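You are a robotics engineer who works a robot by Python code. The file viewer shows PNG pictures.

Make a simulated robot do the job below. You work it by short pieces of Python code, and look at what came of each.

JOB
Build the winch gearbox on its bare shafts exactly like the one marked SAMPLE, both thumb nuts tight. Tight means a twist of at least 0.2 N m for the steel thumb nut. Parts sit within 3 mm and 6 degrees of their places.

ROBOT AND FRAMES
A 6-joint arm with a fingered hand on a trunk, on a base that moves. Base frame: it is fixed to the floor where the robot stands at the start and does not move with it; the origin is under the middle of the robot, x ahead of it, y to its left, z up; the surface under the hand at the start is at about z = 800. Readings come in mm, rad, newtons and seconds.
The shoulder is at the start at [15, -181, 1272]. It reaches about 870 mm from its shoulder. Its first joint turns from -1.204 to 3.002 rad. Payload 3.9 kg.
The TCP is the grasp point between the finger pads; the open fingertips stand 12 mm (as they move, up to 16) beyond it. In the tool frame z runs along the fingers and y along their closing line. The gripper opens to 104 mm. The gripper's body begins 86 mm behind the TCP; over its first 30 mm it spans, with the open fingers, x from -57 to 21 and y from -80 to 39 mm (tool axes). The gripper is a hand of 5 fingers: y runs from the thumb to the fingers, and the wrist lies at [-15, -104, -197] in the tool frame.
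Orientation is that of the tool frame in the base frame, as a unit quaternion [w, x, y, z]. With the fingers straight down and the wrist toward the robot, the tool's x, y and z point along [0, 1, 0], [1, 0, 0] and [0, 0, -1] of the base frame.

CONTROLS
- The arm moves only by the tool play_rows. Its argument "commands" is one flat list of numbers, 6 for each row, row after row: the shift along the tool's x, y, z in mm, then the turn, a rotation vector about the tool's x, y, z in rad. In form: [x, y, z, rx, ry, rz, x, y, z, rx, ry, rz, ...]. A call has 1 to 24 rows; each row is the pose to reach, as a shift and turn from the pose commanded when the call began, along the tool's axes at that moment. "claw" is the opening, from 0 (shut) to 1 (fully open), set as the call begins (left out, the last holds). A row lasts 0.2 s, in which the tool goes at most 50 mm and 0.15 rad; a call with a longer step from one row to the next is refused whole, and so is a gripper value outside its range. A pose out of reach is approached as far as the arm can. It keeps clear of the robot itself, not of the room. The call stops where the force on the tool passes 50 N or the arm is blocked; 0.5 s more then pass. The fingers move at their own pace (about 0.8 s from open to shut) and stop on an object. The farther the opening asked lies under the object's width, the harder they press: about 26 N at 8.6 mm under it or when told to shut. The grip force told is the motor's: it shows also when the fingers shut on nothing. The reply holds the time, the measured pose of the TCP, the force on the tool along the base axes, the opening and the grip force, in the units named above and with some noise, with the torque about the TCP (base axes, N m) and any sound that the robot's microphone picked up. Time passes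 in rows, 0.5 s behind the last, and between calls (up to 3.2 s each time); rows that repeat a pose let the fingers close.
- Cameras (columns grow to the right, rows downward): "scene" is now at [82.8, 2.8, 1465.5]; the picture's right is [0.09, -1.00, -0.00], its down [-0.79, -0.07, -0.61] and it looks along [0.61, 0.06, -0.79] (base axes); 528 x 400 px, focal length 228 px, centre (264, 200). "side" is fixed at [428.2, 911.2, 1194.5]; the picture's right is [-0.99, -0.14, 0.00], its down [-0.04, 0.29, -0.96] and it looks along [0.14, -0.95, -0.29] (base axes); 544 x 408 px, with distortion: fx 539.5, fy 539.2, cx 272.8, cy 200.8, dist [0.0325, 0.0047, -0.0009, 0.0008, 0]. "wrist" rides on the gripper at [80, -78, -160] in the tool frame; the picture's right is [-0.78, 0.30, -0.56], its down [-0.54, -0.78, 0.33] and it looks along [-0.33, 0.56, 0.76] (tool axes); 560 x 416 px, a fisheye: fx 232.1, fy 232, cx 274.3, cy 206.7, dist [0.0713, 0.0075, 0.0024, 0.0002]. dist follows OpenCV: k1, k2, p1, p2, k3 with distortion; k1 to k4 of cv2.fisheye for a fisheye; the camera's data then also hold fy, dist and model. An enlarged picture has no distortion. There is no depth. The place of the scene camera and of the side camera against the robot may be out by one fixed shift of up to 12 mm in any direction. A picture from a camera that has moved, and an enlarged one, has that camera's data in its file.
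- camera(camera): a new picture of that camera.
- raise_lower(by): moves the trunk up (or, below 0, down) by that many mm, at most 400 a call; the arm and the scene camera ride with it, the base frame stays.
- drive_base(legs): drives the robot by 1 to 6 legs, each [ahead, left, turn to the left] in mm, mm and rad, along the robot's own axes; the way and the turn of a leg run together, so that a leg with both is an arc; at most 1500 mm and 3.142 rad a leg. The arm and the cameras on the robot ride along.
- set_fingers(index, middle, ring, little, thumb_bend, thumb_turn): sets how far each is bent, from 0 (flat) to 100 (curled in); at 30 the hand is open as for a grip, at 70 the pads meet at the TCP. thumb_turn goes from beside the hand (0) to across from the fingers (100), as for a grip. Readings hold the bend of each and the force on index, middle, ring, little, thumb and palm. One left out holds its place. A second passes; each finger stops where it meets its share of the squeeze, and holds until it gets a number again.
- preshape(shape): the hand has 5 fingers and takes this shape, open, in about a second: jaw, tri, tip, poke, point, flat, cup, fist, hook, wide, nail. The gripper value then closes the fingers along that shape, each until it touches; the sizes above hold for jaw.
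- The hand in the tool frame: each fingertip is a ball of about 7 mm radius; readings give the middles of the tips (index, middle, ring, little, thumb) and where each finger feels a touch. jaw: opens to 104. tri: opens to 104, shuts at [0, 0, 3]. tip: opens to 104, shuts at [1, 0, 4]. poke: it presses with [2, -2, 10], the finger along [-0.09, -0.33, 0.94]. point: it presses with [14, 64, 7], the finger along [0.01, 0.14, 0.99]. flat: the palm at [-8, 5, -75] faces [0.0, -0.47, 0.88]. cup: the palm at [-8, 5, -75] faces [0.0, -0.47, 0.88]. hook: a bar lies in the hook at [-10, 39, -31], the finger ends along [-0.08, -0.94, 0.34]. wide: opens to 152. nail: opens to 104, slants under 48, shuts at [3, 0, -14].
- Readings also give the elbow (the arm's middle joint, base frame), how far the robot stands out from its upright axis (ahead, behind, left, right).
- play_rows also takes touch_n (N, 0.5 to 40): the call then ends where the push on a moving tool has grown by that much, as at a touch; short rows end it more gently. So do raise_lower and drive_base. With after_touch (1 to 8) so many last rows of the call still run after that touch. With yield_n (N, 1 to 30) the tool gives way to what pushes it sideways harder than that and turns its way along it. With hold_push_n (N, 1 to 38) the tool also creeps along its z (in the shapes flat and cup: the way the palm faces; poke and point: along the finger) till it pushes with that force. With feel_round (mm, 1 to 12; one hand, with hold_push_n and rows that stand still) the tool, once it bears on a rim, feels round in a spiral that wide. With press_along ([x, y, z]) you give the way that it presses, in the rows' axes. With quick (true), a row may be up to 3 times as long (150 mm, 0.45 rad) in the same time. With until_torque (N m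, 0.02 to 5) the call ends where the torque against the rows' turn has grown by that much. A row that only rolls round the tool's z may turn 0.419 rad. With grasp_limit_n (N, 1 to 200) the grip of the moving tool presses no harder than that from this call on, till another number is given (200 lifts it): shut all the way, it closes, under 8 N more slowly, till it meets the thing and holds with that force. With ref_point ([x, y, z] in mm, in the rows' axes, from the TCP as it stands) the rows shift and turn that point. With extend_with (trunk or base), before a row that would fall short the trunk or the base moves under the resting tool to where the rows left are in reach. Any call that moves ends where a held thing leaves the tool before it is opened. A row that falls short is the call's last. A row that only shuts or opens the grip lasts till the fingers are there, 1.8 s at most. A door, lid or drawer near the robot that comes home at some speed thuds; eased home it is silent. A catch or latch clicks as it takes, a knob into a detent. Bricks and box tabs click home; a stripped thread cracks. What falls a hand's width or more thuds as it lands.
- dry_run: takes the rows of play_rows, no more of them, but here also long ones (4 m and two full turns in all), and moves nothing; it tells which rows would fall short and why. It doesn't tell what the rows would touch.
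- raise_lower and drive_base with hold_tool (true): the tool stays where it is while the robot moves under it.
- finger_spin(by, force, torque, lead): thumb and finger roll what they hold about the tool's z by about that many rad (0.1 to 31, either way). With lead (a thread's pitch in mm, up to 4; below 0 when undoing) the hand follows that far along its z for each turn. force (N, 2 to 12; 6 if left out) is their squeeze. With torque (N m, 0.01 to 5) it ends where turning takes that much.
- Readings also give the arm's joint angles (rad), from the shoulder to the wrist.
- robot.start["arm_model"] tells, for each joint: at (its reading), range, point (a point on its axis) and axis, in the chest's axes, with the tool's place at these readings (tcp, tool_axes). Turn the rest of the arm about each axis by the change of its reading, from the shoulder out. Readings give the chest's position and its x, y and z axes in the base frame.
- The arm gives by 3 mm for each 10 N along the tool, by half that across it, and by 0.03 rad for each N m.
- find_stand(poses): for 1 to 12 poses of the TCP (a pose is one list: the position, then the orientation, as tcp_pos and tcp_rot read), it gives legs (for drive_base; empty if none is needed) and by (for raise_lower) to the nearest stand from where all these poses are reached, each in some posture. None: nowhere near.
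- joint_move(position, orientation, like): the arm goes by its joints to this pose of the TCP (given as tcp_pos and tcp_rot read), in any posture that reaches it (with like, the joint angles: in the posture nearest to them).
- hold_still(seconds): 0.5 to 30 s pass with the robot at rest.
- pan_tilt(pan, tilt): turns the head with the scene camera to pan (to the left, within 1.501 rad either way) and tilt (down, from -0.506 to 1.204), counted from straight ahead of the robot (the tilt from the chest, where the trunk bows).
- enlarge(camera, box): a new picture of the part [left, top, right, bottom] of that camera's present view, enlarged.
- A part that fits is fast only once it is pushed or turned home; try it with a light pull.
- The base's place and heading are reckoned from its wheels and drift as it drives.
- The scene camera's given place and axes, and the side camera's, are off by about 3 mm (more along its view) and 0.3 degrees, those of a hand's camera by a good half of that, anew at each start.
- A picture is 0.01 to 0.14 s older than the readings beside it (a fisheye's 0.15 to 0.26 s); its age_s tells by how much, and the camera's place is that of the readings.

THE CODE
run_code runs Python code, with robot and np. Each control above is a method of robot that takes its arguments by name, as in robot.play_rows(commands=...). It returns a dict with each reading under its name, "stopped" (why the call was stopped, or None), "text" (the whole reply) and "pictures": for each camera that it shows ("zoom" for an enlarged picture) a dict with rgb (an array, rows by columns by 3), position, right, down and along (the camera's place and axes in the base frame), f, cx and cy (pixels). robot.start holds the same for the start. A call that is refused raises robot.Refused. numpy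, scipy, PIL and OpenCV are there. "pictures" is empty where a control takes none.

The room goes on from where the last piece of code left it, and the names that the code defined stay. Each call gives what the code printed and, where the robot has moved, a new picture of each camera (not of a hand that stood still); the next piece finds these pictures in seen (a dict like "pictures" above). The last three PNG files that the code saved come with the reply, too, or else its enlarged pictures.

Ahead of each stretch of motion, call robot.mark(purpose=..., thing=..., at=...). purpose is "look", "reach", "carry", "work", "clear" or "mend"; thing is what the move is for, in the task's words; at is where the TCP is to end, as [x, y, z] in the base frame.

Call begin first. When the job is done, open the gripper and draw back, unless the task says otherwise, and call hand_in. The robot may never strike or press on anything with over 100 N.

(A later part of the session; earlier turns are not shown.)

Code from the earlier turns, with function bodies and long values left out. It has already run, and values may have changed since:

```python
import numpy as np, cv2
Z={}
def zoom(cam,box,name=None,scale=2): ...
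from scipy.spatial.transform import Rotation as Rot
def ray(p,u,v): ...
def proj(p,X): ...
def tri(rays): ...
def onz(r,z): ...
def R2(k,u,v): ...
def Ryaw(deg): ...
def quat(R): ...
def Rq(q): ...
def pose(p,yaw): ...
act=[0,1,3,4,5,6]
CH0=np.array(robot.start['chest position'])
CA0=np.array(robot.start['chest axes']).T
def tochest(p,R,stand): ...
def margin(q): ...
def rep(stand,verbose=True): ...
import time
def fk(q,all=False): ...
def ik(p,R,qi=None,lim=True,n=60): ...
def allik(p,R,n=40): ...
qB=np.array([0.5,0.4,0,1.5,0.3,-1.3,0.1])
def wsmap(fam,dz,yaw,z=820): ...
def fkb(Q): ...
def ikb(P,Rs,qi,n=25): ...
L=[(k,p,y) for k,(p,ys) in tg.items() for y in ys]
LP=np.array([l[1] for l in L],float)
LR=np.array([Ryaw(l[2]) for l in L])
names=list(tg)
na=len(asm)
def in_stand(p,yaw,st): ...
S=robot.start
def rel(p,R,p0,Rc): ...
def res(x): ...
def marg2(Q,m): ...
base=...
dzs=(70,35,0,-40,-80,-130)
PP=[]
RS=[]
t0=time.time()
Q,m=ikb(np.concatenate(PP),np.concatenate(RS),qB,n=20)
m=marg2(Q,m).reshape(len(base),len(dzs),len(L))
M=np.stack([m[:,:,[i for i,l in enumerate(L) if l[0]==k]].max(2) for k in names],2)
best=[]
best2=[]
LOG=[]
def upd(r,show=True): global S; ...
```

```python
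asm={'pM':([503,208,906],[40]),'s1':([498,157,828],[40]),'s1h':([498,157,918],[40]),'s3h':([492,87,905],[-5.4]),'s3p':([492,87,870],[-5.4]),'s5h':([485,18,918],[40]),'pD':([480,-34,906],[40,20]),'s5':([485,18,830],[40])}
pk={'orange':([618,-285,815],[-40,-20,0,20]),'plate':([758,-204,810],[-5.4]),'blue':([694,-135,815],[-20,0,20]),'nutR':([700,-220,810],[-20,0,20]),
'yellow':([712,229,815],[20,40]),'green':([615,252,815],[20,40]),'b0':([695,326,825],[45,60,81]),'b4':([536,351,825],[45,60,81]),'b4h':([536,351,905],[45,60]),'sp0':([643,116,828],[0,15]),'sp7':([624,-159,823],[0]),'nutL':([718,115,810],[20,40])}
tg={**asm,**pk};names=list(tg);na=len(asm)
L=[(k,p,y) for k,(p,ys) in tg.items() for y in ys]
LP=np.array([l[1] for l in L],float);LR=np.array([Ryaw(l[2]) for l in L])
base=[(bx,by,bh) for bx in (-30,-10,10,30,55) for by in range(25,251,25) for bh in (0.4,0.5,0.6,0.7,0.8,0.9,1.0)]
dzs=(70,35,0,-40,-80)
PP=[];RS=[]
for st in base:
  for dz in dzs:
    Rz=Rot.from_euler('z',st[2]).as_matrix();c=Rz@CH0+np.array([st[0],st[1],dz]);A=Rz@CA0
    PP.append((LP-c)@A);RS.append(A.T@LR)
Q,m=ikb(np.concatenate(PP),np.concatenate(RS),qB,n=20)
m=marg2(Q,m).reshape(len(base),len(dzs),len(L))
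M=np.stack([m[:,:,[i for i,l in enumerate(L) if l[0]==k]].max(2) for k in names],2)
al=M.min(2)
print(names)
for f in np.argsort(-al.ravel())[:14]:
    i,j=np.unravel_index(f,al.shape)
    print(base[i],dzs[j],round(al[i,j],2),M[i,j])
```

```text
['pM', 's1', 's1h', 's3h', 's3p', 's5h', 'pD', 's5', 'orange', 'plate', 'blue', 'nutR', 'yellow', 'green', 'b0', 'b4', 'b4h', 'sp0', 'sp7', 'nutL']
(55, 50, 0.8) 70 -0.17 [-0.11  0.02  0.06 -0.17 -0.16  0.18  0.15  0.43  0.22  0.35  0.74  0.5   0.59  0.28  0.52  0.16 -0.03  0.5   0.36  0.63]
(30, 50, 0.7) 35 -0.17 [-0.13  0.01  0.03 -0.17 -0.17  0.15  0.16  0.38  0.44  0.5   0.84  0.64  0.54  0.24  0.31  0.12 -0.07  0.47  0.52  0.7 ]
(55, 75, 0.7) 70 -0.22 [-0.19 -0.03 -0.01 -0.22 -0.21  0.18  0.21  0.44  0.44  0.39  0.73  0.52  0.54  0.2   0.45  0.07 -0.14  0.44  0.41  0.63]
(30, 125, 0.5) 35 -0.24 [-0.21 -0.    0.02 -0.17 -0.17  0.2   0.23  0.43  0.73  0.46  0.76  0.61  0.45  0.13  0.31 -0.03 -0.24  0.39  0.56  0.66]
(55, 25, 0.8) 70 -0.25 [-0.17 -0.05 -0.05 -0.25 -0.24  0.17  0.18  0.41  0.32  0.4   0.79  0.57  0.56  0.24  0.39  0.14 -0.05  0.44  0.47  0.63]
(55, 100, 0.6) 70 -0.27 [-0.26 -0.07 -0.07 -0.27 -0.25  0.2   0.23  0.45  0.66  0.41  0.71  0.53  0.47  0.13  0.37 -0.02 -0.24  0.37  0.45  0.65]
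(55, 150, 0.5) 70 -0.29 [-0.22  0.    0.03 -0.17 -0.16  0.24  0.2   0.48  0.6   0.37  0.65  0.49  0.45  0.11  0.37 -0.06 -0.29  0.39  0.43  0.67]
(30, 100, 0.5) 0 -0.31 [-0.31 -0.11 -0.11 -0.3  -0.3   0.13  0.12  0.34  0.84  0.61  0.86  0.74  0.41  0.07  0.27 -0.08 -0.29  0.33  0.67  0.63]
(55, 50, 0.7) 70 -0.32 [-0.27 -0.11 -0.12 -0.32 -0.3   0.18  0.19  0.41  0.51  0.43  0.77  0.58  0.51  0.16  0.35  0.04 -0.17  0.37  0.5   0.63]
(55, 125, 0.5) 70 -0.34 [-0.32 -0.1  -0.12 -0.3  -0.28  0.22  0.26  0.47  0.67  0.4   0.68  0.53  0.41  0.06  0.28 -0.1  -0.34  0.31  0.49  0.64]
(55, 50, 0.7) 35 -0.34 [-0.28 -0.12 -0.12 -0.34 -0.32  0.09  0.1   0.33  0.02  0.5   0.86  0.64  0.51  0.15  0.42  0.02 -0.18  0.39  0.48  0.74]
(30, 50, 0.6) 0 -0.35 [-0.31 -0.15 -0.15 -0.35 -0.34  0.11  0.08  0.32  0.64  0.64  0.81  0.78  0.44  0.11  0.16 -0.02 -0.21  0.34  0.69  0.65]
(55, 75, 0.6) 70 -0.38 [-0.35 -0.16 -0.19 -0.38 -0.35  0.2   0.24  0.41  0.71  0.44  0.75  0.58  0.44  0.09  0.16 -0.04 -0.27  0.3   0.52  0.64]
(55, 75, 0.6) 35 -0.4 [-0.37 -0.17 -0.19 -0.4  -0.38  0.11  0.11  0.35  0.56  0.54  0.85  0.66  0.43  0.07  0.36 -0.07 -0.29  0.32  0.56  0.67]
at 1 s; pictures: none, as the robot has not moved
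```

```python
def evalstand(st,verbose=True):
    Rz=Rot.from_euler('z',st[2]).as_matrix();c=Rz@CH0+np.array([st[0],st[1],st[3]]);A=Rz@CA0
    Q,m=ikb((LP-c)@A,A.T@LR,qB,n=40);m2=marg2(Q,m)
    for l,q,a in zip(L,Q,m2): print(l[0],l[2],q[act],round(a,2))
evalstand((-5,75,0.9,70))
# leave out the two far picks
idx=[i for i,n in enumerate(names) if n not in('plate','orange','b0')]
al=M[:,:,idx].min(2)
for f in np.argsort(-al.ravel())[:14]:
    i,j=np.unravel_index(f,al.shape)
    print(base[i],dzs[j],round(al[i,j],2),M[i,j])
```

```text
pM 40 [-0.07  0.3   2.    0.11 -1.28  0.33] 0.49
s1 40 [-0.25  0.36  1.87  0.13 -0.98  0.37] 0.51
s1h 40 [-0.26  0.53  2.14  0.22 -1.21  0.51] 0.38
s3h -5.4 [-0.3   0.36  2.12 -0.24 -1.5   1.14] 0.4
s3p -5.4 [-0.31  0.31  2.01 -0.29 -1.39  1.15] 0.41
s5h 40 [-1.1   1.37  2.1  -0.3  -0.5   1.77] -1.0
pD 40 [-1.06  1.19  1.95 -0.55 -0.41  1.87] -1.0
pD 20 [-0.99  1.01  2.16 -0.17 -0.82  1.59] -1.0
s5 40 [-0.79  0.87  1.94  0.03 -0.54  1.  ] 0.29
orange -40 [-0.97  1.17  1.37  0.3  -0.66  2.25] 0.18
orange -20 [-1.06  1.18  1.26 -0.09 -0.34  2.37] 0.09
orange 0 [-0.97  1.09  1.1  -0.14 -0.06  2.02] -1.0
orange 20 [-1.06  1.22  1.24  1.27  0.19  0.45] -1.0
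plate -5.4 [ 0.02  0.92  0.71  0.79 -0.49  0.49] 0.24
blue -20 [-0.32  0.9   1.27  0.26 -0.81  1.44] 0.56
blue 0 [-0.42  0.97  1.26  0.41 -0.53  1.14] 0.28
blue 20 [-0.45  1.04  1.23  0.88 -0.34  0.49] 0.09
nutR -20 [-0.44  0.99  1.11  0.4  -0.58  1.41] 0.33
nutR 0 [-0.5   1.03  1.08  0.66 -0.32  0.94] 0.07
nutR 20 [-0.44  1.12  0.99  1.67 -0.31 -0.28] 0.06
yellow 20 [ 0.55  0.33  0.79  0.02 -0.76  0.45] 0.51
yellow 40 [ 0.57  0.4   0.8   0.41 -0.75 -0.11] 0.5
green 20 [ 0.29  0.21  1.24 -0.15 -0.96  0.6 ] 0.52
green 40 [ 0.27  0.29  1.29  0.19 -0.91  0.15] 0.63
b0 45 [ 0.86  0.25  0.41  0.31 -0.63 -0.21] 0.38
b0 60 [ 1.08  0.3   0.04  0.66 -0.59 -0.82] -1.0
b0 81 [ 1.09  0.34  0.07  0.82 -0.85 -1.25] -1.0
b4 45 [ 0.33  0.03  1.3  -0.05 -0.97  0.13] 0.27
b4 60 [ 0.34  0.09  1.32  0.21 -1.01 -0.2 ] 0.37
b4 81 [ 0.41  0.17  1.25  0.53 -1.11 -0.64] 0.52
b4h 45 [ 0.35  0.03  1.54 -0.04 -1.23  0.12] 0.28
b4h 60 [ 0.36  0.11  1.55  0.2  -1.25 -0.15] 0.4
sp0 0 [ 0.07  0.45  1.42 -0.08 -1.09  0.99] 0.78
sp0 15 [ 0.02  0.52  1.47  0.1  -0.96  0.74] 0.71
sp7 0 [-0.92  1.18  1.45 -0.07 -0.41  1.99] 0.16
nutL 20 [ 0.28  0.54  1.05  0.28 -0.77  0.41] 0.52
nutL 40 [ 0.31  0.61  1.02  0.69 -0.76 -0.16] 0.51
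(-10, 50, 0.7) 35 0.04 [ 0.07  0.19  0.25  0.06  0.04  0.25  0.25  0.48  0.7   0.45  0.78  0.62  0.31  0.37 -1.    0.27  0.1   0.58  0.54  0.62]
(10, 75, 0.7) 70 0.02 [ 0.05  0.17  0.23  0.04  0.02  0.29  0.31  0.53  0.65  0.34  0.68  0.5   0.43  0.35 -1.    0.23  0.05  0.56  0.43  0.56]
(10, 25, 0.8) 70 0.01 [ 0.07  0.16  0.21  0.02  0.01  0.27  0.27  0.52  0.53  0.38  0.74  0.55  0.36  0.39 -1.    0.3   0.13  0.57  0.47  0.54]
(-30, 50, 0.6) -40 -0.01 [ 0.01  0.13  0.19  0.01 -0.01  0.21  0.16  0.39  0.8   0.64  0.82  0.83  0.22  0.32 -1.    0.21  0.05  0.53  0.79  0.68]
(-10, 25, 0.7) 0 -0.04 [ 0.01  0.12  0.17 -0.02 -0.04  0.19  0.16  0.4   0.61  0.59  0.84  0.75  0.42  0.34 -1.    0.24  0.07  0.54  0.65  0.71]
(10, 100, 0.6) 70 -0.05 [-0.03  0.12  0.16 -0.02 -0.03  0.3   0.32  0.55  0.66 -1.    0.65  0.49  0.34  0.28 -1.    0.15 -0.05  0.49  0.48  0.56]
(10, 50, 0.7) 35 -0.06 [-0.03  0.1   0.15 -0.05 -0.06  0.2   0.21  0.43  0.57  0.49  0.81  0.63  0.54  0.31 -1.    0.19  0.02  0.52  0.53  0.66]
(10, 50, 0.7) 70 -0.06 [-0.03  0.09  0.12 -0.06 -0.06  0.28  0.31  0.54  0.72  0.37  0.71  0.55  0.22  0.31 -1.    0.21  0.02  0.5   0.5   0.54]
(-10, 125, 0.5) 35 -0.07 [-0.01  0.15  0.2   0.02  0.01  0.31  0.31  0.54  0.73 -1.    0.68  0.54  0.13  0.26 -1.    0.12 -0.07  0.49  0.59  0.56]
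(30, 75, 0.7) 70 -0.08 [-0.05  0.09  0.13 -0.07 -0.08  0.24  0.27  0.49  0.57  0.37  0.7   0.51  0.52  0.28 -1.    0.16 -0.03  0.51  0.42  0.6 ]
(-30, 75, 0.5) -80 -0.08 [-0.07  0.06  0.12 -0.05 -0.08  0.21  0.14  0.34  0.73  0.68  0.87  0.84  0.37  0.23 -1.    0.1  -0.05  0.47  0.82  0.61]
(-30, 25, 0.6) -80 -0.08 [-0.04  0.06  0.11 -0.06 -0.08  0.19  0.11  0.33  0.7   0.79  0.86  0.8   0.28  0.29 -1.    0.18  0.04  0.49  0.73  0.64]
(-30, 150, 0.4) -40 -0.09 [ 0.01  0.19  0.25  0.09  0.06  0.3   0.26  0.46  0.88 -1.    0.82  0.68  0.37  0.24 -1.    0.08 -0.09  0.5   0.8   0.56]
(10, 150, 0.5) 70 -0.1 [-0.    0.17  0.22  0.05  0.03  0.34  0.37  0.58  0.6  -1.    0.58  0.42  0.36  0.25 -1.    0.1  -0.1   0.49  0.47  0.56]
at 1 s; pictures: none, as the robot has not moved
```

```python
asm={'pM':([503,208,906],[40]),'s1':([498,157,828],[40]),'s1h':([498,157,918],[40]),'s3h':([492,87,905],[-5.4]),'s3p':([492,87,870],[-5.4]),'s5h':([485,18,918],[35]),'pD':([480,-34,906],[20]),'s5':([485,18,830],[35])}
pk={'orange':([618,-285,815],[-40,-20,0]),'plate':([758,-204,810],[-5.4]),'blue':([694,-135,815],[-20,0,20]),'nutR':([700,-220,810],[-20,0,20]),
'yellow':([712,229,815],[20,40]),'green':([615,252,815],[20,40]),'b0':([695,326,825],[40,60]),'b4':([536,351,825],[45,60]),'b4h':([536,351,905],[45,60]),'sp0':([643,116,828],[0,15]),'sp7':([624,-159,823],[0]),'nutL':([718,115,810],[20,40])}
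tg={**asm,**pk};names=list(tg);na=len(asm)
L=[(k,p,y) for k,(p,ys) in tg.items() for y in ys]
LP=np.array([l[1] for l in L],float);LR=np.array([Ryaw(l[2]) for l in L])
base=[(bx,by,bh) for bx in (-40,-20,0,20,40,65) for by in range(50,326,25) for bh in (0.2,0.3,0.4,0.5,0.6,0.7,0.8)]
dzs=(70,35,0,-40,-80,-130)
PP=[];RS=[]
for st in base:
  for dz in dzs:
    Rz=Rot.from_euler('z',st[2]).as_matrix();c=Rz@CH0+np.array([st[0],st[1],dz]);A=Rz@CA0
    PP.append((LP-c)@A);RS.append(A.T@LR)
Q,m=ikb(np.concatenate(PP),np.concatenate(RS),qB,n=25)
m=marg2(Q,m).reshape(len(base),len(dzs),len(L))
M=np.stack([m[:,:,[i for i,l in enumerate(L) if l[0]==k]].max(2) for k in names],2)
print(names)
al=M.min(2)
for f in np.argsort(-al.ravel())[:8]:
    i,j=np.unravel_index(f,al.shape)
    print(base[i],dzs[j],round(al[i,j],2),M[i,j])
print('all but plate')
idx=[i for i,n in enumerate(names) if n not in('plate',)]
al=M[:,:,idx].min(2)
al=np.minimum(al,M[:,:,names.index('plate')].max(1)[:,None])
for f in np.argsort(-al.ravel())[:10]:
    i,j=np.unravel_index(f,al.shape)
    print(base[i],dzs[j],round(al[i,j],2),M[i,j],M[i,:,names.index('plate')])
```

```text
['pM', 's1', 's1h', 's3h', 's3p', 's5h', 'pD', 's5', 'orange', 'plate', 'blue', 'nutR', 'yellow', 'green', 'b0', 'b4', 'b4h', 'sp0', 'sp7', 'nutL']
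(40, 75, 0.7) 70 -0.13 [-0.11  0.04  0.08 -0.13 -0.13  0.21  0.25  0.47  0.52  0.38  0.71  0.52  0.55  0.25  0.39 -0.03 -0.07  0.48  0.42  0.61]
(40, 100, 0.6) 70 -0.18 [-0.18 -0.    0.01 -0.18 -0.17  0.22  0.26  0.48  0.66  0.39  0.69  0.52  0.5   0.18  0.34 -0.12 -0.17  0.41  0.46  0.63]
(20, 125, 0.5) 35 -0.2 [-0.15  0.04  0.07 -0.12 -0.12  0.22  0.24  0.45  0.73  0.42  0.74  0.59  0.46  0.16  0.16 -0.15 -0.2   0.42  0.57  0.66]
(40, 50, 0.7) 35 -0.24 [-0.19 -0.04 -0.03 -0.24 -0.23  0.12  0.13  0.36  0.36  0.5   0.85  0.64  0.53  0.21  0.37 -0.08 -0.11  0.44  0.51  0.72]
(20, 100, 0.5) 0 -0.26 [-0.26 -0.07 -0.05 -0.24 -0.24  0.15  0.14  0.36  0.85  0.59  0.88  0.73  0.42  0.11  0.27 -0.21 -0.25  0.36  0.69  0.63]
(65, 75, 0.7) 70 -0.29 [-0.25 -0.08 -0.08 -0.29 -0.27  0.15  0.2   0.42  0.39  0.39  0.74  0.52  0.51  0.17  0.44 -0.13 -0.19  0.41  0.41  0.64]
(40, 75, 0.6) 35 -0.3 [-0.28 -0.1  -0.1  -0.3  -0.29  0.14  0.15  0.38  0.65  0.53  0.83  0.66  0.47  0.13  0.31 -0.17 -0.22  0.36  0.57  0.68]
(65, 100, 0.6) 70 -0.33 [-0.32 -0.11 -0.13 -0.33 -0.3   0.17  0.21  0.43  0.61  0.42  0.72  0.54  0.44  0.09  0.38 -0.22 -0.29  0.34  0.44  0.66]
all but plate
(40, 75, 0.7) 70 -0.13 [-0.11  0.04  0.08 -0.13 -0.13  0.21  0.25  0.47  0.52  0.38  0.71  0.52  0.55  0.25  0.39 -0.03 -0.07  0.48  0.42  0.61] [ 0.38  0.46  0.51  0.53  0.42 -1.  ]
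(40, 100, 0.6) 70 -0.18 [-0.18 -0.    0.01 -0.18 -0.17  0.22  0.26  0.48  0.66  0.39  0.69  0.52  0.5   0.18  0.34 -0.12 -0.17  0.41  0.46  0.63] [0.39 0.49 0.57 0.64 0.69 0.71]
(20, 125, 0.5) 35 -0.2 [-0.15  0.04  0.07 -0.12 -0.12  0.22  0.24  0.45  0.73  0.42  0.74  0.59  0.46  0.16  0.16 -0.15 -0.2   0.42  0.57  0.66] [-1.    0.42  0.56  0.68  0.78  0.87]
(40, 150, 0.5) 70 -0.22 [-0.14  0.06  0.1  -0.09 -0.09  0.26  0.32  0.51  0.6  -1.    0.63  0.48  0.48  0.16  0.32 -0.16 -0.22  0.42  0.44  0.64] [-1.    0.46  0.56  0.66  0.74  0.83]
(40, 50, 0.7) 35 -0.24 [-0.19 -0.04 -0.03 -0.24 -0.23  0.12  0.13  0.36  0.36  0.5   0.85  0.64  0.53  0.21  0.37 -0.08 -0.11  0.44  0.51  0.72] [ 0.42  0.5   0.57  0.61  0.58 -1.  ]
(20, 100, 0.5) 0 -0.26 [-0.26 -0.07 -0.05 -0.24 -0.24  0.15  0.14  0.36  0.85  0.59  0.88  0.73  0.42  0.11  0.27 -0.21 -0.25  0.36  0.69  0.63] [-1.    0.46  0.59  0.71  0.81  0.83]
(65, 75, 0.7) 70 -0.29 [-0.25 -0.08 -0.08 -0.29 -0.27  0.15  0.2   0.42  0.39  0.39  0.74  0.52  0.51  0.17  0.44 -0.13 -0.19  0.41  0.41  0.64] [ 0.39  0.45  0.47  0.42 -1.   -1.  ]
(40, 75, 0.6) 35 -0.3 [-0.28 -0.1  -0.1  -0.3  -0.29  0.14  0.15  0.38  0.65  0.53  0.83  0.66  0.47  0.13  0.31 -0.17 -0.22  0.36  0.57  0.68] [0.42 0.53 0.61 0.69 0.76 0.81]
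(40, 175, 0.4) 70 -0.31 [-0.19  0.03  0.06 -0.12 -0.11  0.29  0.33  0.54  0.6  -1.    0.6   0.44  0.43  0.1   0.27 -0.23 -0.31  0.37  0.5   0.63] [-1.   -1.    0.54  0.67  0.77  0.86]
(65, 100, 0.6) 70 -0.33 [-0.32 -0.11 -0.13 -0.33 -0.3   0.17  0.21  0.43  0.61  0.42  0.72  0.54  0.44  0.09  0.38 -0.22 -0.29  0.34  0.44  0.66] [ 0.42  0.5   0.56  0.6   0.6  -1.  ]
at 1 s; pictures: none, as the robot has not moved
```

```python
base=[(bx,by,bh) for bx in (-30,0,25,50,75,100) for by in range(100,451,25) for bh in (-0.1,0.1,0.2,0.3,0.4,0.5,0.6,0.7)]
dzs=(70,35,0,-40,-80,-130)
PP=[];RS=[]
for st in base:
  for dz in dzs:
    Rz=Rot.from_euler('z',st[2]).as_matrix();c=Rz@CH0+np.array([st[0],st[1],dz]);A=Rz@CA0
    PP.append((LP-c)@A);RS.append(A.T@LR)
Q,m=ikb(np.concatenate(PP),np.concatenate(RS),qB,n=25)
m=marg2(Q,m);m=np.where(m>-1,np.minimum(m,Q[:,3]-0.45),m).reshape(len(base),len(dzs),len(L))
M=np.stack([m[:,:,[i for i,l in enumerate(L) if l[0]==k]].max(2) for k in names],2)
print(names)
def top(same,anyz,n=6):
    al=M[:,:,[names.index(k) for k in same]].min(2)
    for k in anyz: al=np.minimum(al,M[:,:,names.index(k)].max(1)[:,None])
    for f in np.argsort(-al.ravel())[:n]:
        i,j=np.unravel_index(f,al.shape)
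        print(base[i],dzs[j],round(al[i,j],2),M[i,j],{k:M[i,:,names.index(k)] for k in anyz})
    print()
top(['s1','s1h','s3h','s3p','s5h','s5','orange','blue','yellow','green','sp0','sp7'],['plate'])
top(['s1','s1h','s3h','s3p','s5h','s5','orange','blue','yellow','green','sp0','sp7'],[])
top(['pM','s1h','s5h','pD','b0','b4','b4h','nutL'],['nutR'])
top(['pM','s1h','s5h','pD','b0','b4','b4h','nutL'],[])
top(['pM','s1','s1h','s3h','s5h','s5','pD','b0','b4','b4h','nutL','blue','yellow','green','sp0','sp7'],['orange'])
```

```text
['pM', 's1', 's1h', 's3h', 's3p', 's5h', 'pD', 's5', 'orange', 'plate', 'blue', 'nutR', 'yellow', 'green', 'b0', 'b4', 'b4h', 'sp0', 'sp7', 'nutL']
(25, 225, 0.4) 70 0.2 [ 0.12  0.31  0.41  0.24  0.2   0.37 -1.    0.52  0.45 -1.    0.41 -1.    0.28  0.27  0.09 -0.08 -0.12  0.55  0.44  0.39] {'plate': array([-1.  , -1.  , -1.  , -1.  ,  0.18,  0.37])}
(0, 200, 0.4) 35 0.15 [ 0.1   0.29  0.38  0.21  0.18  0.34 -1.    0.55  0.55 -1.    0.44  0.    0.15  0.27 -1.   -0.06 -0.1   0.54  0.56  0.33] {'plate': array([-1.  , -1.  , -1.  , -1.  , -1.  ,  0.16])}
(-30, 125, 0.5) -40 0.13 [ 0.1   0.26  0.28  0.16  0.13  0.22 -1.    0.39  0.87 -1.    0.74  0.55  0.13  0.32 -1.    0.01  0.01  0.58  0.73  0.44] {'plate': array([-1.  , -1.  , -1.  , -1.  ,  0.06,  0.29])}
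(0, 100, 0.7) 70 0.12 [ 0.18  0.29  0.4   0.2   0.17  0.3  -1.    0.53  0.58 -1.    0.62  0.44  0.12  0.42 -1.    0.14  0.13  0.64  0.36  0.45] {'plate': array([-1.  ,  0.28,  0.48,  0.56,  0.6 ,  0.22])}
(50, 275, 0.3) 70 0.12 [ 0.14  0.35  0.36  0.32  0.27  0.12 -1.    0.5   0.28 -1.    0.35 -1.    0.39  0.22  0.26 -0.15 -0.21  0.54  0.46  0.46] {'plate': array([-1.  , -1.  , -1.  , -1.  , -1.  ,  0.17])}
(50, 250, 0.3) 70 0.12 [-0.01  0.22  0.32  0.14  0.12  0.36 -1.    0.58  0.42 -1.    0.42 -1.    0.34  0.15  0.23 -0.22 -0.29  0.45  0.48  0.46] {'plate': array([-1.  , -1.  , -1.  , -1.  ,  0.16,  0.35])}

(0, 250, 0.3) 0 0.27 [ 0.19  0.4   0.4   0.36  0.32  0.36 -1.    0.54  0.4  -1.    0.35 -1.    0.29  0.27  0.11 -0.09 -0.11  0.58  0.66  0.36] {}
(0, 275, 0.2) -40 0.21 [ 0.15  0.38  0.25  0.32  0.31  0.37 -1.    0.53  0.3  -1.    0.27 -1.    0.32  0.21  0.17 -0.17 -0.19  0.54  0.74  0.35] {}
(25, 250, 0.3) 35 0.21 [ 0.09  0.31  0.38  0.25  0.21  0.35 -1.    0.56  0.43 -1.    0.41 -1.    0.36  0.21  0.22 -0.16 -0.21  0.52  0.57  0.43] {}
(25, 225, 0.4) 70 0.2 [ 0.12  0.31  0.41  0.24  0.2   0.37 -1.    0.52  0.45 -1.    0.41 -1.    0.28  0.27  0.09 -0.08 -0.12  0.55  0.44  0.39] {}
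(0, 225, 0.3) -40 0.19 [ 0.07  0.3   0.24  0.23  0.19  0.27 -1.    0.43  0.66 -1.    0.56  0.21  0.37  0.21  0.21 -0.17 -0.19  0.53  0.76  0.51] {}
(50, 300, 0.2) 35 0.17 [ 0.13  0.37  0.34  0.34  0.3   0.3  -1.    0.58  0.21 -1.    0.32 -1.    0.39  0.17  0.2  -0.23 -0.28  0.51  0.59  0.48] {}

(50, 325, 0.2) 70 -0.17 [ 0.27  0.46  0.42  0.43  0.41  0.39  0.03  0.56 -1.   -1.   -1.   -1.    0.35  0.26  0.27 -0.12 -0.17  0.57  0.46  0.26] {'nutR': array([-1.  , -1.  , -1.  , -1.  ,  0.17,  0.36])}
(25, 300, 0.2) 35 -0.19 [ 0.19  0.4   0.43  0.39  0.34  0.44  0.24  0.66 -1.   -1.   -0.07 -1.    0.27  0.23  0.16 -0.14 -0.19  0.54  0.56  0.23] {'nutR': array([-1.  , -1.  , -1.  , -1.  , -0.05,  0.24])}
(75, 375, 0.1) 70 -0.19 [ 0.36  0.54  0.42  0.42  0.52  0.44  0.17  0.61 -1.   -1.   -1.   -1.    0.37  0.25  0.21 -0.14 -0.19  0.59  0.18  0.25] {'nutR': array([-1.  , -1.  , -1.  , -1.  , -1.  , -0.17])}
(25, 200, 0.4) 70 -0.21 [-0.01  0.19  0.26  0.09  0.07  0.35  0.4   0.59  0.53 -1.    0.47  0.07  0.2   0.21 -0.21 -0.13 -0.19  0.47  0.47  0.37] {'nutR': array([0.07, 0.35, 0.52, 0.67, 0.78, 0.86])}
(25, 125, 0.5) 35 -0.22 [-0.18  0.02  0.04 -0.15 -0.14  0.2   0.24  0.44  0.73  0.18  0.75  0.6   0.31  0.15 -0.06 -0.17 -0.22  0.41  0.57  0.57] {'nutR': array([0.48, 0.6 , 0.69, 0.78, 0.85, 0.85])}
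(25, 250, 0.3) 70 -0.22 [ 0.08  0.28  0.37  0.21  0.18  0.42  0.4   0.62  0.2  -1.    0.18 -1.    0.13  0.22 -0.22 -0.13 -0.19  0.5   0.5   0.22] {'nutR': array([-1.  , -1.  ,  0.14,  0.37,  0.52,  0.64])}

(25, 375, 0.1) 0 -0.05 [ 0.39  0.64  0.45  0.42  0.49  0.57  0.23  0.75 -1.   -1.   -1.   -1.    0.32  0.34  0.31 -0.04 -0.05  0.65  0.06  0.05] {}
(75, 400, 0.1) 70 -0.07 [ 0.45  0.67  0.44  0.44  0.54  0.32 -0.06  0.57 -1.   -1.   -1.   -1.    0.43  0.34  0.27 -0.04 -0.07  0.67 -1.    0.18] {}
(0, 350, 0.1) -40 -0.1 [ 0.26  0.53  0.31  0.38  0.49  0.55  0.56  0.7  -1.   -1.   -1.   -1.    0.21  0.31  0.14 -0.07 -0.07  0.6   0.25 -0.1 ] {}
(-30, 250, 0.2) -130 -0.14 [ 0.06  0.26  0.02  0.08  0.18  0.38  0.35  0.46  0.45 -1.    0.33 -1.    0.23  0.24 -0.09 -0.14 -0.11  0.51  0.74  0.31] {}
(-30, 325, 0.1) -130 -0.15 [ 0.05  0.28  0.07  0.12  0.22  0.44  0.54  0.59 -1.   -1.   -1.   -1.    0.12  0.32 -0.14 -0.06 -0.03  0.55  0.39 -0.15] {}
(25, 350, 0.1) 0 -0.16 [ 0.32  0.53  0.41  0.41  0.48  0.52  0.47  0.7  -1.   -1.   -1.   -1.    0.31  0.26  0.26 -0.13 -0.16  0.59  0.32  0.14] {}

(-30, 250, 0.2) -130 -0.14 [ 0.06  0.26  0.02  0.08  0.18  0.38  0.35  0.46  0.45 -1.    0.33 -1.    0.23  0.24 -0.09 -0.14 -0.11  0.51  0.74  0.31] {'orange': array([-1.  , -1.  , -1.  ,  0.1 ,  0.3 ,  0.45])}
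(25, 300, 0.2) 35 -0.19 [ 0.19  0.4   0.43  0.39  0.34  0.44  0.24  0.66 -1.   -1.   -0.07 -1.    0.27  0.23  0.16 -0.14 -0.19  0.54  0.56  0.23] {'orange': array([-1.  , -1.  ,  0.17,  0.38,  0.52,  0.64])}
(25, 200, 0.4) 70 -0.21 [-0.01  0.19  0.26  0.09  0.07  0.35  0.4   0.59  0.53 -1.    0.47  0.07  0.2   0.21 -0.21 -0.13 -0.19  0.47  0.47  0.37] {'orange': array([ 0.53,  0.63,  0.69,  0.74,  0.68, -1.  ])}
(25, 125, 0.5) 35 -0.22 [-0.18  0.02  0.04 -0.15 -0.14  0.2   0.24  0.44  0.73  0.18  0.75  0.6   0.31  0.15 -0.06 -0.17 -0.22  0.41  0.57  0.57] {'orange': array([ 0.66,  0.73,  0.77,  0.55, -1.  , -1.  ])}
(25, 250, 0.3) 70 -0.22 [ 0.08  0.28  0.37  0.21  0.18  0.42  0.4   0.62  0.2  -1.    0.18 -1.    0.13  0.22 -0.22 -0.13 -0.19  0.5   0.5   0.22] {'orange': array([0.2 , 0.43, 0.59, 0.73, 0.83, 0.87])}
(0, 325, 0.1) -80 -0.23 [ 0.13  0.39  0.16  0.22  0.34  0.46  0.46  0.58 -1.   -1.   -0.23 -1.    0.34  0.24  0.23 -0.17 -0.16  0.55  0.54  0.26] {'orange': array([-1.  , -1.  , -1.  , -1.  , -1.  ,  0.03])}
at 1 s; pictures: none, as the robot has not moved
```

```python
asm={'pM':([503,208,906],[20,45]),'s1':([498,157,828],[40]),'s1h':([498,157,918],[40]),'s3h':([492,87,905],[-5.4]),'s3p':([492,87,870],[-5.4]),'s5h':([485,18,918],[35]),'pD':([480,-34,906],[0,35]),'s5':([485,18,830],[35])}
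pk={'orange':([618,-285,815],[-40,-20,0]),'plate':([758,-204,810],[-5.4]),'blue':([694,-135,815],[-20,0]),'nutR':([700,-220,810],[-20,0]),
'yellow':([712,229,815],[20,40]),'green':([615,252,815],[20,40]),'b0':([695,326,825],[35,50]),'b4':([536,351,825],[60,80]),'b4h':([536,351,905],[60,80]),'sp0':([643,116,828],[0]),'sp7':([624,-159,823],[0]),'nutL':([718,115,810],[20])}
tg={**asm,**pk};names=list(tg);na=len(asm)
L=[(k,p,y) for k,(p,ys) in tg.items() for y in ys]
LP=np.array([l[1] for l in L],float);LR=np.array([Ryaw(l[2]) for l in L])
seeds=[qB,np.array([-0.3,0.6,0,2.0,0.1,-1.1,0.7])]
def ikbest(P,Rs,n=22):
    Q,m=ikb(P,Rs,seeds[0],n=n);m=np.where(Q[:,1]>1.45,-1,m)
    for sd in seeds[1:]:
        bad=m<0
        if bad.any():
            Q2,m2=ikb(P[bad],Rs[bad],sd,n=n);m2=np.where(Q2[:,1]>1.45,-1,m2);Q[bad]=Q2;m[bad]=m2
    m=marg2(Q,m);return Q,np.where(m>-1,np.minimum(m,Q[:,3]-0.4),m)
base=[(bx,by,bh) for bx in (-25,0,25,50,75) for by in range(100,426,25) for bh in (0.1,0.2,0.3,0.4,0.5,0.6,0.7,0.8)]
dzs=(70,35,0,-50,-100)
PP=[];RS=[]
for st in base:
  for dz in dzs:
    Rz=Rot.from_euler('z',st[2]).as_matrix();c=Rz@CH0+np.array([st[0],st[1],dz]);A=Rz@CA0
    PP.append((LP-c)@A);RS.append(A.T@LR)
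Q,m=ikbest(np.concatenate(PP),np.concatenate(RS))
m=m.reshape(len(base),len(dzs),len(L))
M=np.stack([m[:,:,[i for i,l in enumerate(L) if l[0]==k]].max(2) for k in names],2)
print(names)
top(names,[],4)
top([n for n in names if n not in ('plate','nutR')],['plate','nutR'],4)
top(['s1','s1h','s3h','s3p','s5h','s5','orange','blue','yellow','green','sp0','sp7'],['plate'],4)
top(['pM','s1h','s5h','pD','b0','b4','b4h','nutL'],['nutR'],4)
top(['pM','s1h','s5h','pD','b0','b4','b4h','nutL'],[],4)
```

```text
['pM', 's1', 's1h', 's3h', 's3p', 's5h', 'pD', 's5', 'orange', 'plate', 'blue', 'nutR', 'yellow', 'green', 'b0', 'b4', 'b4h', 'sp0', 'sp7', 'nutL']
(25, 125, 0.6) 70 0.01 [0.05 0.15 0.22 0.02 0.01 0.28 0.28 0.51 0.6  0.07 0.64 0.46 0.34 0.27 0.02 0.12 0.09 0.43 0.4  0.56] {}
(25, 150, 0.5) 35 -0.02 [-0.01  0.13  0.2  -0.01 -0.02  0.23  0.21  0.44  0.67  0.08  0.72  0.56  0.44  0.2   0.23  0.02 -0.    0.39  0.5   0.64] {}
(0, 150, 0.4) -50 -0.06 [-0.06  0.09  0.15 -0.04 -0.06  0.16  0.13  0.33  0.85  0.08  0.83  0.69  0.39  0.15  0.16 -0.04 -0.05  0.34  0.79  0.56] {}
(25, 100, 0.6) 35 -0.1 [-0.05  0.07  0.11 -0.09 -0.1   0.18  0.18  0.41  0.68  0.46  0.78  0.6   0.44  0.22  0.12  0.07  0.04  0.39  0.49  0.66] {}

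(25, 175, 0.5) 70 0.06 [ 0.1   0.22  0.32  0.12  0.09  0.33  0.33  0.53  0.54 -1.    0.57  0.4   0.35  0.26  0.13  0.09  0.06  0.44  0.4   0.54] {'plate': array([-1.  , -1.  ,  0.26,  0.52,  0.67]), 'nutR': array([0.4 , 0.52, 0.6 , 0.69, 0.73])}
(25, 225, 0.4) 70 0.04 [ 0.18  0.31  0.41  0.24  0.2   0.37  0.39  0.52  0.48 -1.    0.46 -1.    0.33  0.27  0.17  0.07  0.04  0.46  0.44  0.44] {'plate': array([-1.  , -1.  , -1.  , -0.1 ,  0.32]), 'nutR': array([-1.  ,  0.29,  0.49,  0.68,  0.8 ])}
(25, 125, 0.6) 70 0.01 [0.05 0.15 0.22 0.02 0.01 0.28 0.28 0.51 0.6  0.07 0.64 0.46 0.34 0.27 0.02 0.12 0.09 0.43 0.4  0.56] {'plate': array([0.07, 0.4 , 0.53, 0.63, 0.7 ]), 'nutR': array([ 0.46,  0.55,  0.61,  0.63, -1.  ])}
(0, 175, 0.4) 0 0.0 [ 0.05  0.19  0.26  0.08  0.06  0.25  0.24  0.45  0.75 -1.    0.68  0.44  0.31  0.21  0.01  0.02  0.    0.4   0.66  0.51] {'plate': array([-1.  , -1.  , -1.  , -1.  ,  0.24]), 'nutR': array([-1.  ,  0.23,  0.44,  0.64,  0.77])}

(25, 225, 0.4) 70 0.2 [ 0.18  0.31  0.41  0.24  0.2   0.37  0.39  0.52  0.48 -1.    0.46 -1.    0.33  0.27  0.17  0.07  0.04  0.46  0.44  0.44] {'plate': array([-1.  , -1.  , -1.  , -0.1 ,  0.32])}
(0, 100, 0.7) 70 0.17 [ 0.24  0.29  0.4   0.2   0.17  0.3   0.3   0.53  0.58 -1.    0.62  0.44  0.17  0.42 -1.    0.29  0.28  0.56  0.36  0.5 ] {'plate': array([-1.  ,  0.33,  0.49,  0.57,  0.6 ])}
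(-25, 150, 0.5) 0 0.14 [ 0.22  0.33  0.42  0.25  0.21  0.29  0.26  0.48  0.74 -1.    0.64  0.42  0.14  0.35 -1.    0.19  0.19  0.53  0.61  0.42] {'plate': array([-1.  , -1.  , -1.  , -1.  ,  0.19])}
(50, 250, 0.3) 70 0.12 [ 0.06  0.22  0.32  0.14  0.12  0.36  0.38  0.58  0.47 -1.    0.47 -1.    0.37  0.15  0.23 -0.07 -0.12  0.35  0.48  0.51] {'plate': array([-1. , -1. , -1. , -1. ,  0.3])}

(0, 275, 0.3) 35 0.06 [ 0.36  0.48  0.45  0.44  0.42  0.43  0.46  0.62 -0.13 -1.    0.   -1.    0.19  0.34  0.06  0.13  0.12  0.54  0.56  0.2 ] {'nutR': array([-1.  , -1.  , -1.  , -1.  ,  0.23])}
(25, 175, 0.5) 70 0.06 [ 0.1   0.22  0.32  0.12  0.09  0.33  0.33  0.53  0.54 -1.    0.57  0.4   0.35  0.26  0.13  0.09  0.06  0.44  0.4   0.54] {'nutR': array([0.4 , 0.52, 0.6 , 0.69, 0.73])}
(25, 275, 0.3) 70 0.04 [ 0.27  0.4   0.44  0.37  0.32  0.43  0.47  0.55 -0.05 -1.    0.1  -1.    0.25  0.28  0.16  0.07  0.04  0.48  0.48  0.27] {'nutR': array([-1.  , -1.  , -1.  ,  0.33,  0.52])}
(25, 225, 0.4) 70 0.04 [ 0.18  0.31  0.41  0.24  0.2   0.37  0.39  0.52  0.48 -1.    0.46 -1.    0.33  0.27  0.17  0.07  0.04  0.46  0.44  0.44] {'nutR': array([-1.  ,  0.29,  0.49,  0.68,  0.8 ])}

(50, 400, 0.1) 35 0.13 [ 0.47  0.66  0.44  0.42  0.51  0.42  0.33  0.64 -1.   -1.   -1.   -1.    0.44  0.38  0.36  0.13  0.13  0.61 -1.    0.15] {}
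(75, 425, 0.1) 70 0.1 [ 0.48  0.71  0.46  0.46  0.56  0.24  0.29  0.55 -1.   -1.   -1.   -1.    0.48  0.43  0.41  0.17  0.18  0.65 -1.    0.1 ] {}
(25, 375, 0.1) 0 0.09 [ 0.37  0.64  0.45  0.42  0.49  0.57  0.51  0.75 -1.   -1.   -1.   -1.    0.37  0.34  0.28  0.09  0.09  0.57  0.11  0.1 ] {}
(0, 350, 0.1) -50 0.07 [ 0.22  0.5   0.29  0.35  0.46  0.54  0.65  0.68 -1.   -1.   -1.   -1.    0.3   0.32  0.26  0.07  0.08  0.54  0.35  0.09] {}
at 1 s; pictures: none, as the robot has not moved
```

```python
qs=np.array(S['joint angles'])
for ze,yaw in [(930,12.5),(900,12.5)]:
    qe,ok=ik(*tochest([431,-295,ze],Ryaw(yaw),(0,0,0,0)),qi=qB);print(qe,ok)
    a=fk(qs)[0]+CH0;b=fk(qe)[0]+CH0
    for t in np.linspace(0,1,9):
        p,R,pts,ax=fk(qs+(qe-qs)*t,True);p=CA0@p+CH0
        s=np.clip((p-a)@(b-a)/((b-a)@(b-a)),0,1)
        print(round(t,2),p,'dev',round(np.linalg.norm(p-a-s*(b-a))),'z axis',R[:,2],'wrist',pts[4]+CH0)
```

```text
[ 0.05  0.54  0.    2.18  0.56 -1.47  0.11] True
0.0 [ 383.87 -226.78 1066.15] dev 8 z axis [ 0.02 -0.   -1.  ] wrist [ 279.75 -242.01 1270.22]
0.12 [ 372.94 -108.09 1121.87] dev 129 z axis [ 0.01  0.62 -0.79] wrist [ 270.4  -246.7  1270.91]
0.25 [ 348.89  -52.17 1236.36] dev 241 z axis [-0.11  0.98 -0.16] wrist [ 267.07 -258.37 1271.61]
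0.38 [ 354.09  -90.34 1356.23] dev 315 z axis [-0.1   0.81  0.58] wrist [ 270.55 -275.18 1268.61]
0.5 [ 405.65 -198.46 1410.16] dev 337 z axis [0.19 0.21 0.96] wrist [ 280.23 -294.35 1258.79]
0.62 [ 479.36 -313.   1357.61] dev 309 z axis [ 0.58 -0.4   0.71] wrist [ 294.28 -312.64 1240.19]
0.75 [ 527.2  -373.51 1217.07] dev 247 z axis [ 0.77 -0.64 -0.02] wrist [ 310.04 -326.8  1212.36]
0.88 [ 512.   -359.16 1052.31] dev 142 z axis [ 0.55 -0.42 -0.72] wrist [ 324.55 -334.07 1176.53]
1.0 [ 430.98 -294.99  930.  ] dev 12 z axis [ 0.02 -0.   -1.  ] wrist [ 335.09 -332.67 1135.38]
[ 0.01  0.49  0.    2.13  0.52 -1.4   0.06] True
0.0 [ 383.87 -226.78 1066.15] dev 7 z axis [ 0.02 -0.   -1.  ] wrist [ 279.75 -242.01 1270.22]
0.12 [ 373.99 -109.38 1118.08] dev 126 z axis [ 0.01  0.61 -0.79] wrist [ 272.5  -247.06 1268.78]
0.25 [ 353.4   -53.49 1228.38] dev 235 z axis [-0.11  0.98 -0.17] wrist [ 271.05 -258.97 1266.98]
0.38 [ 362.2   -90.34 1344.35] dev 303 z axis [-0.08  0.82  0.56] wrist [ 276.   -275.97 1260.97]
0.5 [ 415.08 -197.65 1395.01] dev 323 z axis [0.2  0.23 0.95] wrist [ 286.53 -295.3  1247.55]
0.62 [ 487.16 -313.53 1339.33] dev 295 z axis [ 0.59 -0.39  0.71] wrist [ 300.6  -313.67 1224.75]
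0.75 [ 531.77 -376.7  1195.02] dev 240 z axis [ 0.76 -0.65 -0.01] wrist [ 315.41 -327.77 1192.24]
0.88 [ 513.63 -363.17 1025.87] dev 142 z axis [ 0.54 -0.44 -0.72] wrist [ 327.97 -334.77 1151.47]
1.0 [ 430.98 -294.99  900.  ] dev 12 z axis [ 0.02 -0.   -1.  ] wrist [ 335.68 -332.77 1105.39]
at 1 s; pictures: none, as the robot has not moved
```

```python
qe,ok=ik(*tochest([431,-295,905],Ryaw(12.5),(0,0,0,0)),qi=qB)
robot.mark(purpose='reach',thing='white gear',at=[431,-295,815])
try:
    r=upd(robot.joint_move(position=[431,-295,905],orientation=quat(Ryaw(12.5)),like=[float(x) for x in qe]))
except robot.Refused as e:
    print('refused',e)
```

```text
clock: 8.4
tcp_pos: [430.7, -295.0, 904.7]
tcp_rot: [0.001, 0.627, 0.779, 0.002]
force: [-0.8, 0.1, 0.2]
wrist_torque: [0.0, 0.02, -0.02]
width: 104.0
gripper_force: 0.0
shape: tip
bend: [30.0, 93.0, 95.0, 96.0, 30.0, 97.0]
finger forces: [0.0, 0.0, 0.0, 0.1, 0.1, 0.1]
fingertips: [[0.7, 58.2, 1.9], [-9.1, -4.2, -47.0], [-25.0, -6.6, -54.7], [-37.4, -8.0, -62.3], [0.0, -59.3, 2.7]]
joint angles: [0.016, 0.478, 0.0, 2.149, 0.504, -1.424, 0.066]
elbow: [42.7, -335.2, 976.3]
trunk travel left (down, up): [-375.0, 82.0]
robot x, y, heading: [0.6, 0.0, -0.003]
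stands out: [498.0, 284.0, 284.0, 407.0]
chest position: [-25.0, -3.1, 1270.3]
chest axes: [[0.9998, 0.0001, -0.0195], [0.0, 1.0, 0.0028], [0.0195, -0.0028, 0.9998]]
head pan, tilt: [0.089, 0.89]
at 8 s; pictures: scene, wrist, side
```

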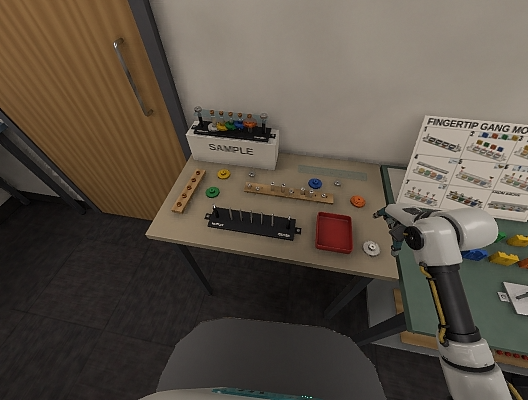

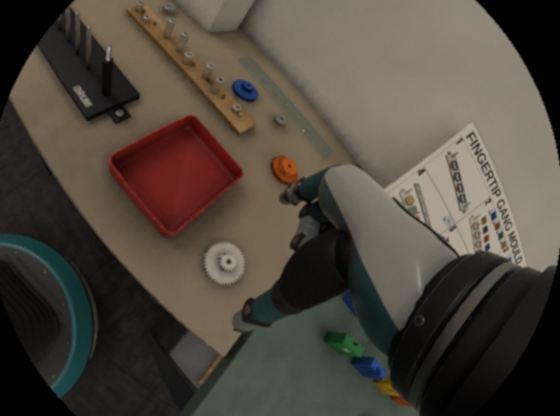

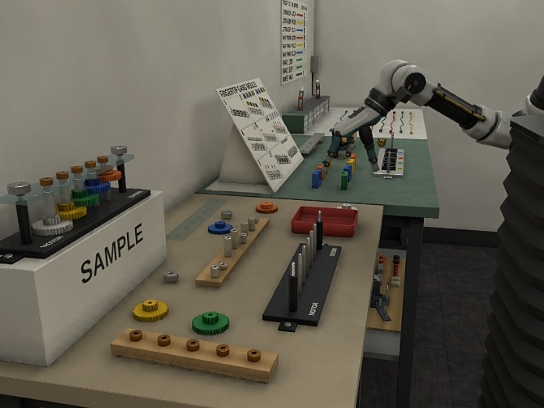

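```python
from scipy.ndimage import map_coordinates, gaussian_filter
CAM={k:{a:b for a,b in v.items() if a!='rgb'} for k,v in seen.items()}
SIZE={'scene':(528,400),'side':(544,408),'wrist':(560,416)}
def rawproj(c,X):
    X=np.asarray(X,float)-c['position'];x=X@c['right'];y=X@c['down'];z=X@c['along']
    if c.get('model')=='fisheye':
        r=np.hypot(x,y);th=np.arctan2(r,z);k=c['dist'];td=th*(1+k[0]*th**2+k[1]*th**4+k[2]*th**6+k[3]*th**8)
        return np.array([c['cx']+c['f']*td*x/r,c['cy']+c['fy']*td*y/r])
    x/=z;y/=z
    if c.get('model')=='radial':
        k=c['dist'];r2=x*x+y*y;s=1+k[0]*r2+k[1]*r2*r2;x*=s;y*=s
    return np.array([c['cx']+c['f']*x,c['cy']+c['f']*y])
def refresh(cam):
    r=robot.camera(camera=cam);p=r['pictures'][cam];CAM[cam]={a:b for a,b in p.items() if a!='rgb'};return p
def look(cam,X,half=None,name=None,fresh=True,scale=2):
    if fresh: refresh(cam)
    u,v=rawproj(CAM[cam],X);W,H=SIZE[cam]
    hw=half or W/12;hh=hw*H/W if cam!='wrist' else hw
    u=min(max(u,hw),W-hw);v=min(max(v,hh),H-hh)
    p=zoom(cam,[float(u-hw),float(v-hh),float(u+hw),float(v+hh)],name,scale)
    p['cam']=cam
    return p
r=robot.camera(camera='wrist');print(r['text']);print(r.keys())
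Z['w1_white']=look('wrist',[431,-295,817],name='a.png')
Z['w1_far']=look('wrist',[660,-210,817],half=55,name='b.png')
Z['w1_base']=look('wrist',[485,0,850],half=50,name='c.png')
for k in ['w1_white','w1_far','w1_base']: print(k,Z[k]['rgb'].shape,{a:b for a,b in Z[k].items() if a!='rgb'})
print(repr(Z['w1_white']['right'][0]),repr(Z['w1_white']['position'][0]))
```

```text
taken
dict_keys(['stopped', 'text', 'taken', 'pictures'])
w1_white (560, 560, 3) {'position': array([ 337.1, -232.5, 1065.7]), 'right': array([ 0.45, -0.69,  0.56]), 'down': array([-0.64, -0.69, -0.34]), 'along': array([ 0.62, -0.21, -0.76]), 'f': 1244.9, 'cx': 555.0, 'cy': -58.6, 'age_s': 0.196, 'cam': 'wrist'}
w1_far (560, 560, 3) {'position': array([ 337.1, -232.5, 1065.7]), 'right': array([ 0.45, -0.69,  0.56]), 'down': array([-0.64, -0.69, -0.34]), 'along': array([ 0.62, -0.21, -0.76]), 'f': 1026.9, 'cx': 306.6, 'cy': 678.4, 'age_s': 0.196, 'cam': 'wrist'}
w1_base (560, 560, 3) {'position': array([ 337.1, -232.5, 1065.7]), 'right': array([ 0.45, -0.69,  0.56]), 'down': array([-0.64, -0.69, -0.34]), 'along': array([ 0.62, -0.21, -0.76]), 'f': 340.4, 'cx': 729.8, 'cy': 729.8, 'age_s': 0.196, 'cam': 'wrist'}
np.float64(0.4518) np.float64(337.1)
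at 8 s; pictures: a.png, b.png, c.png
```

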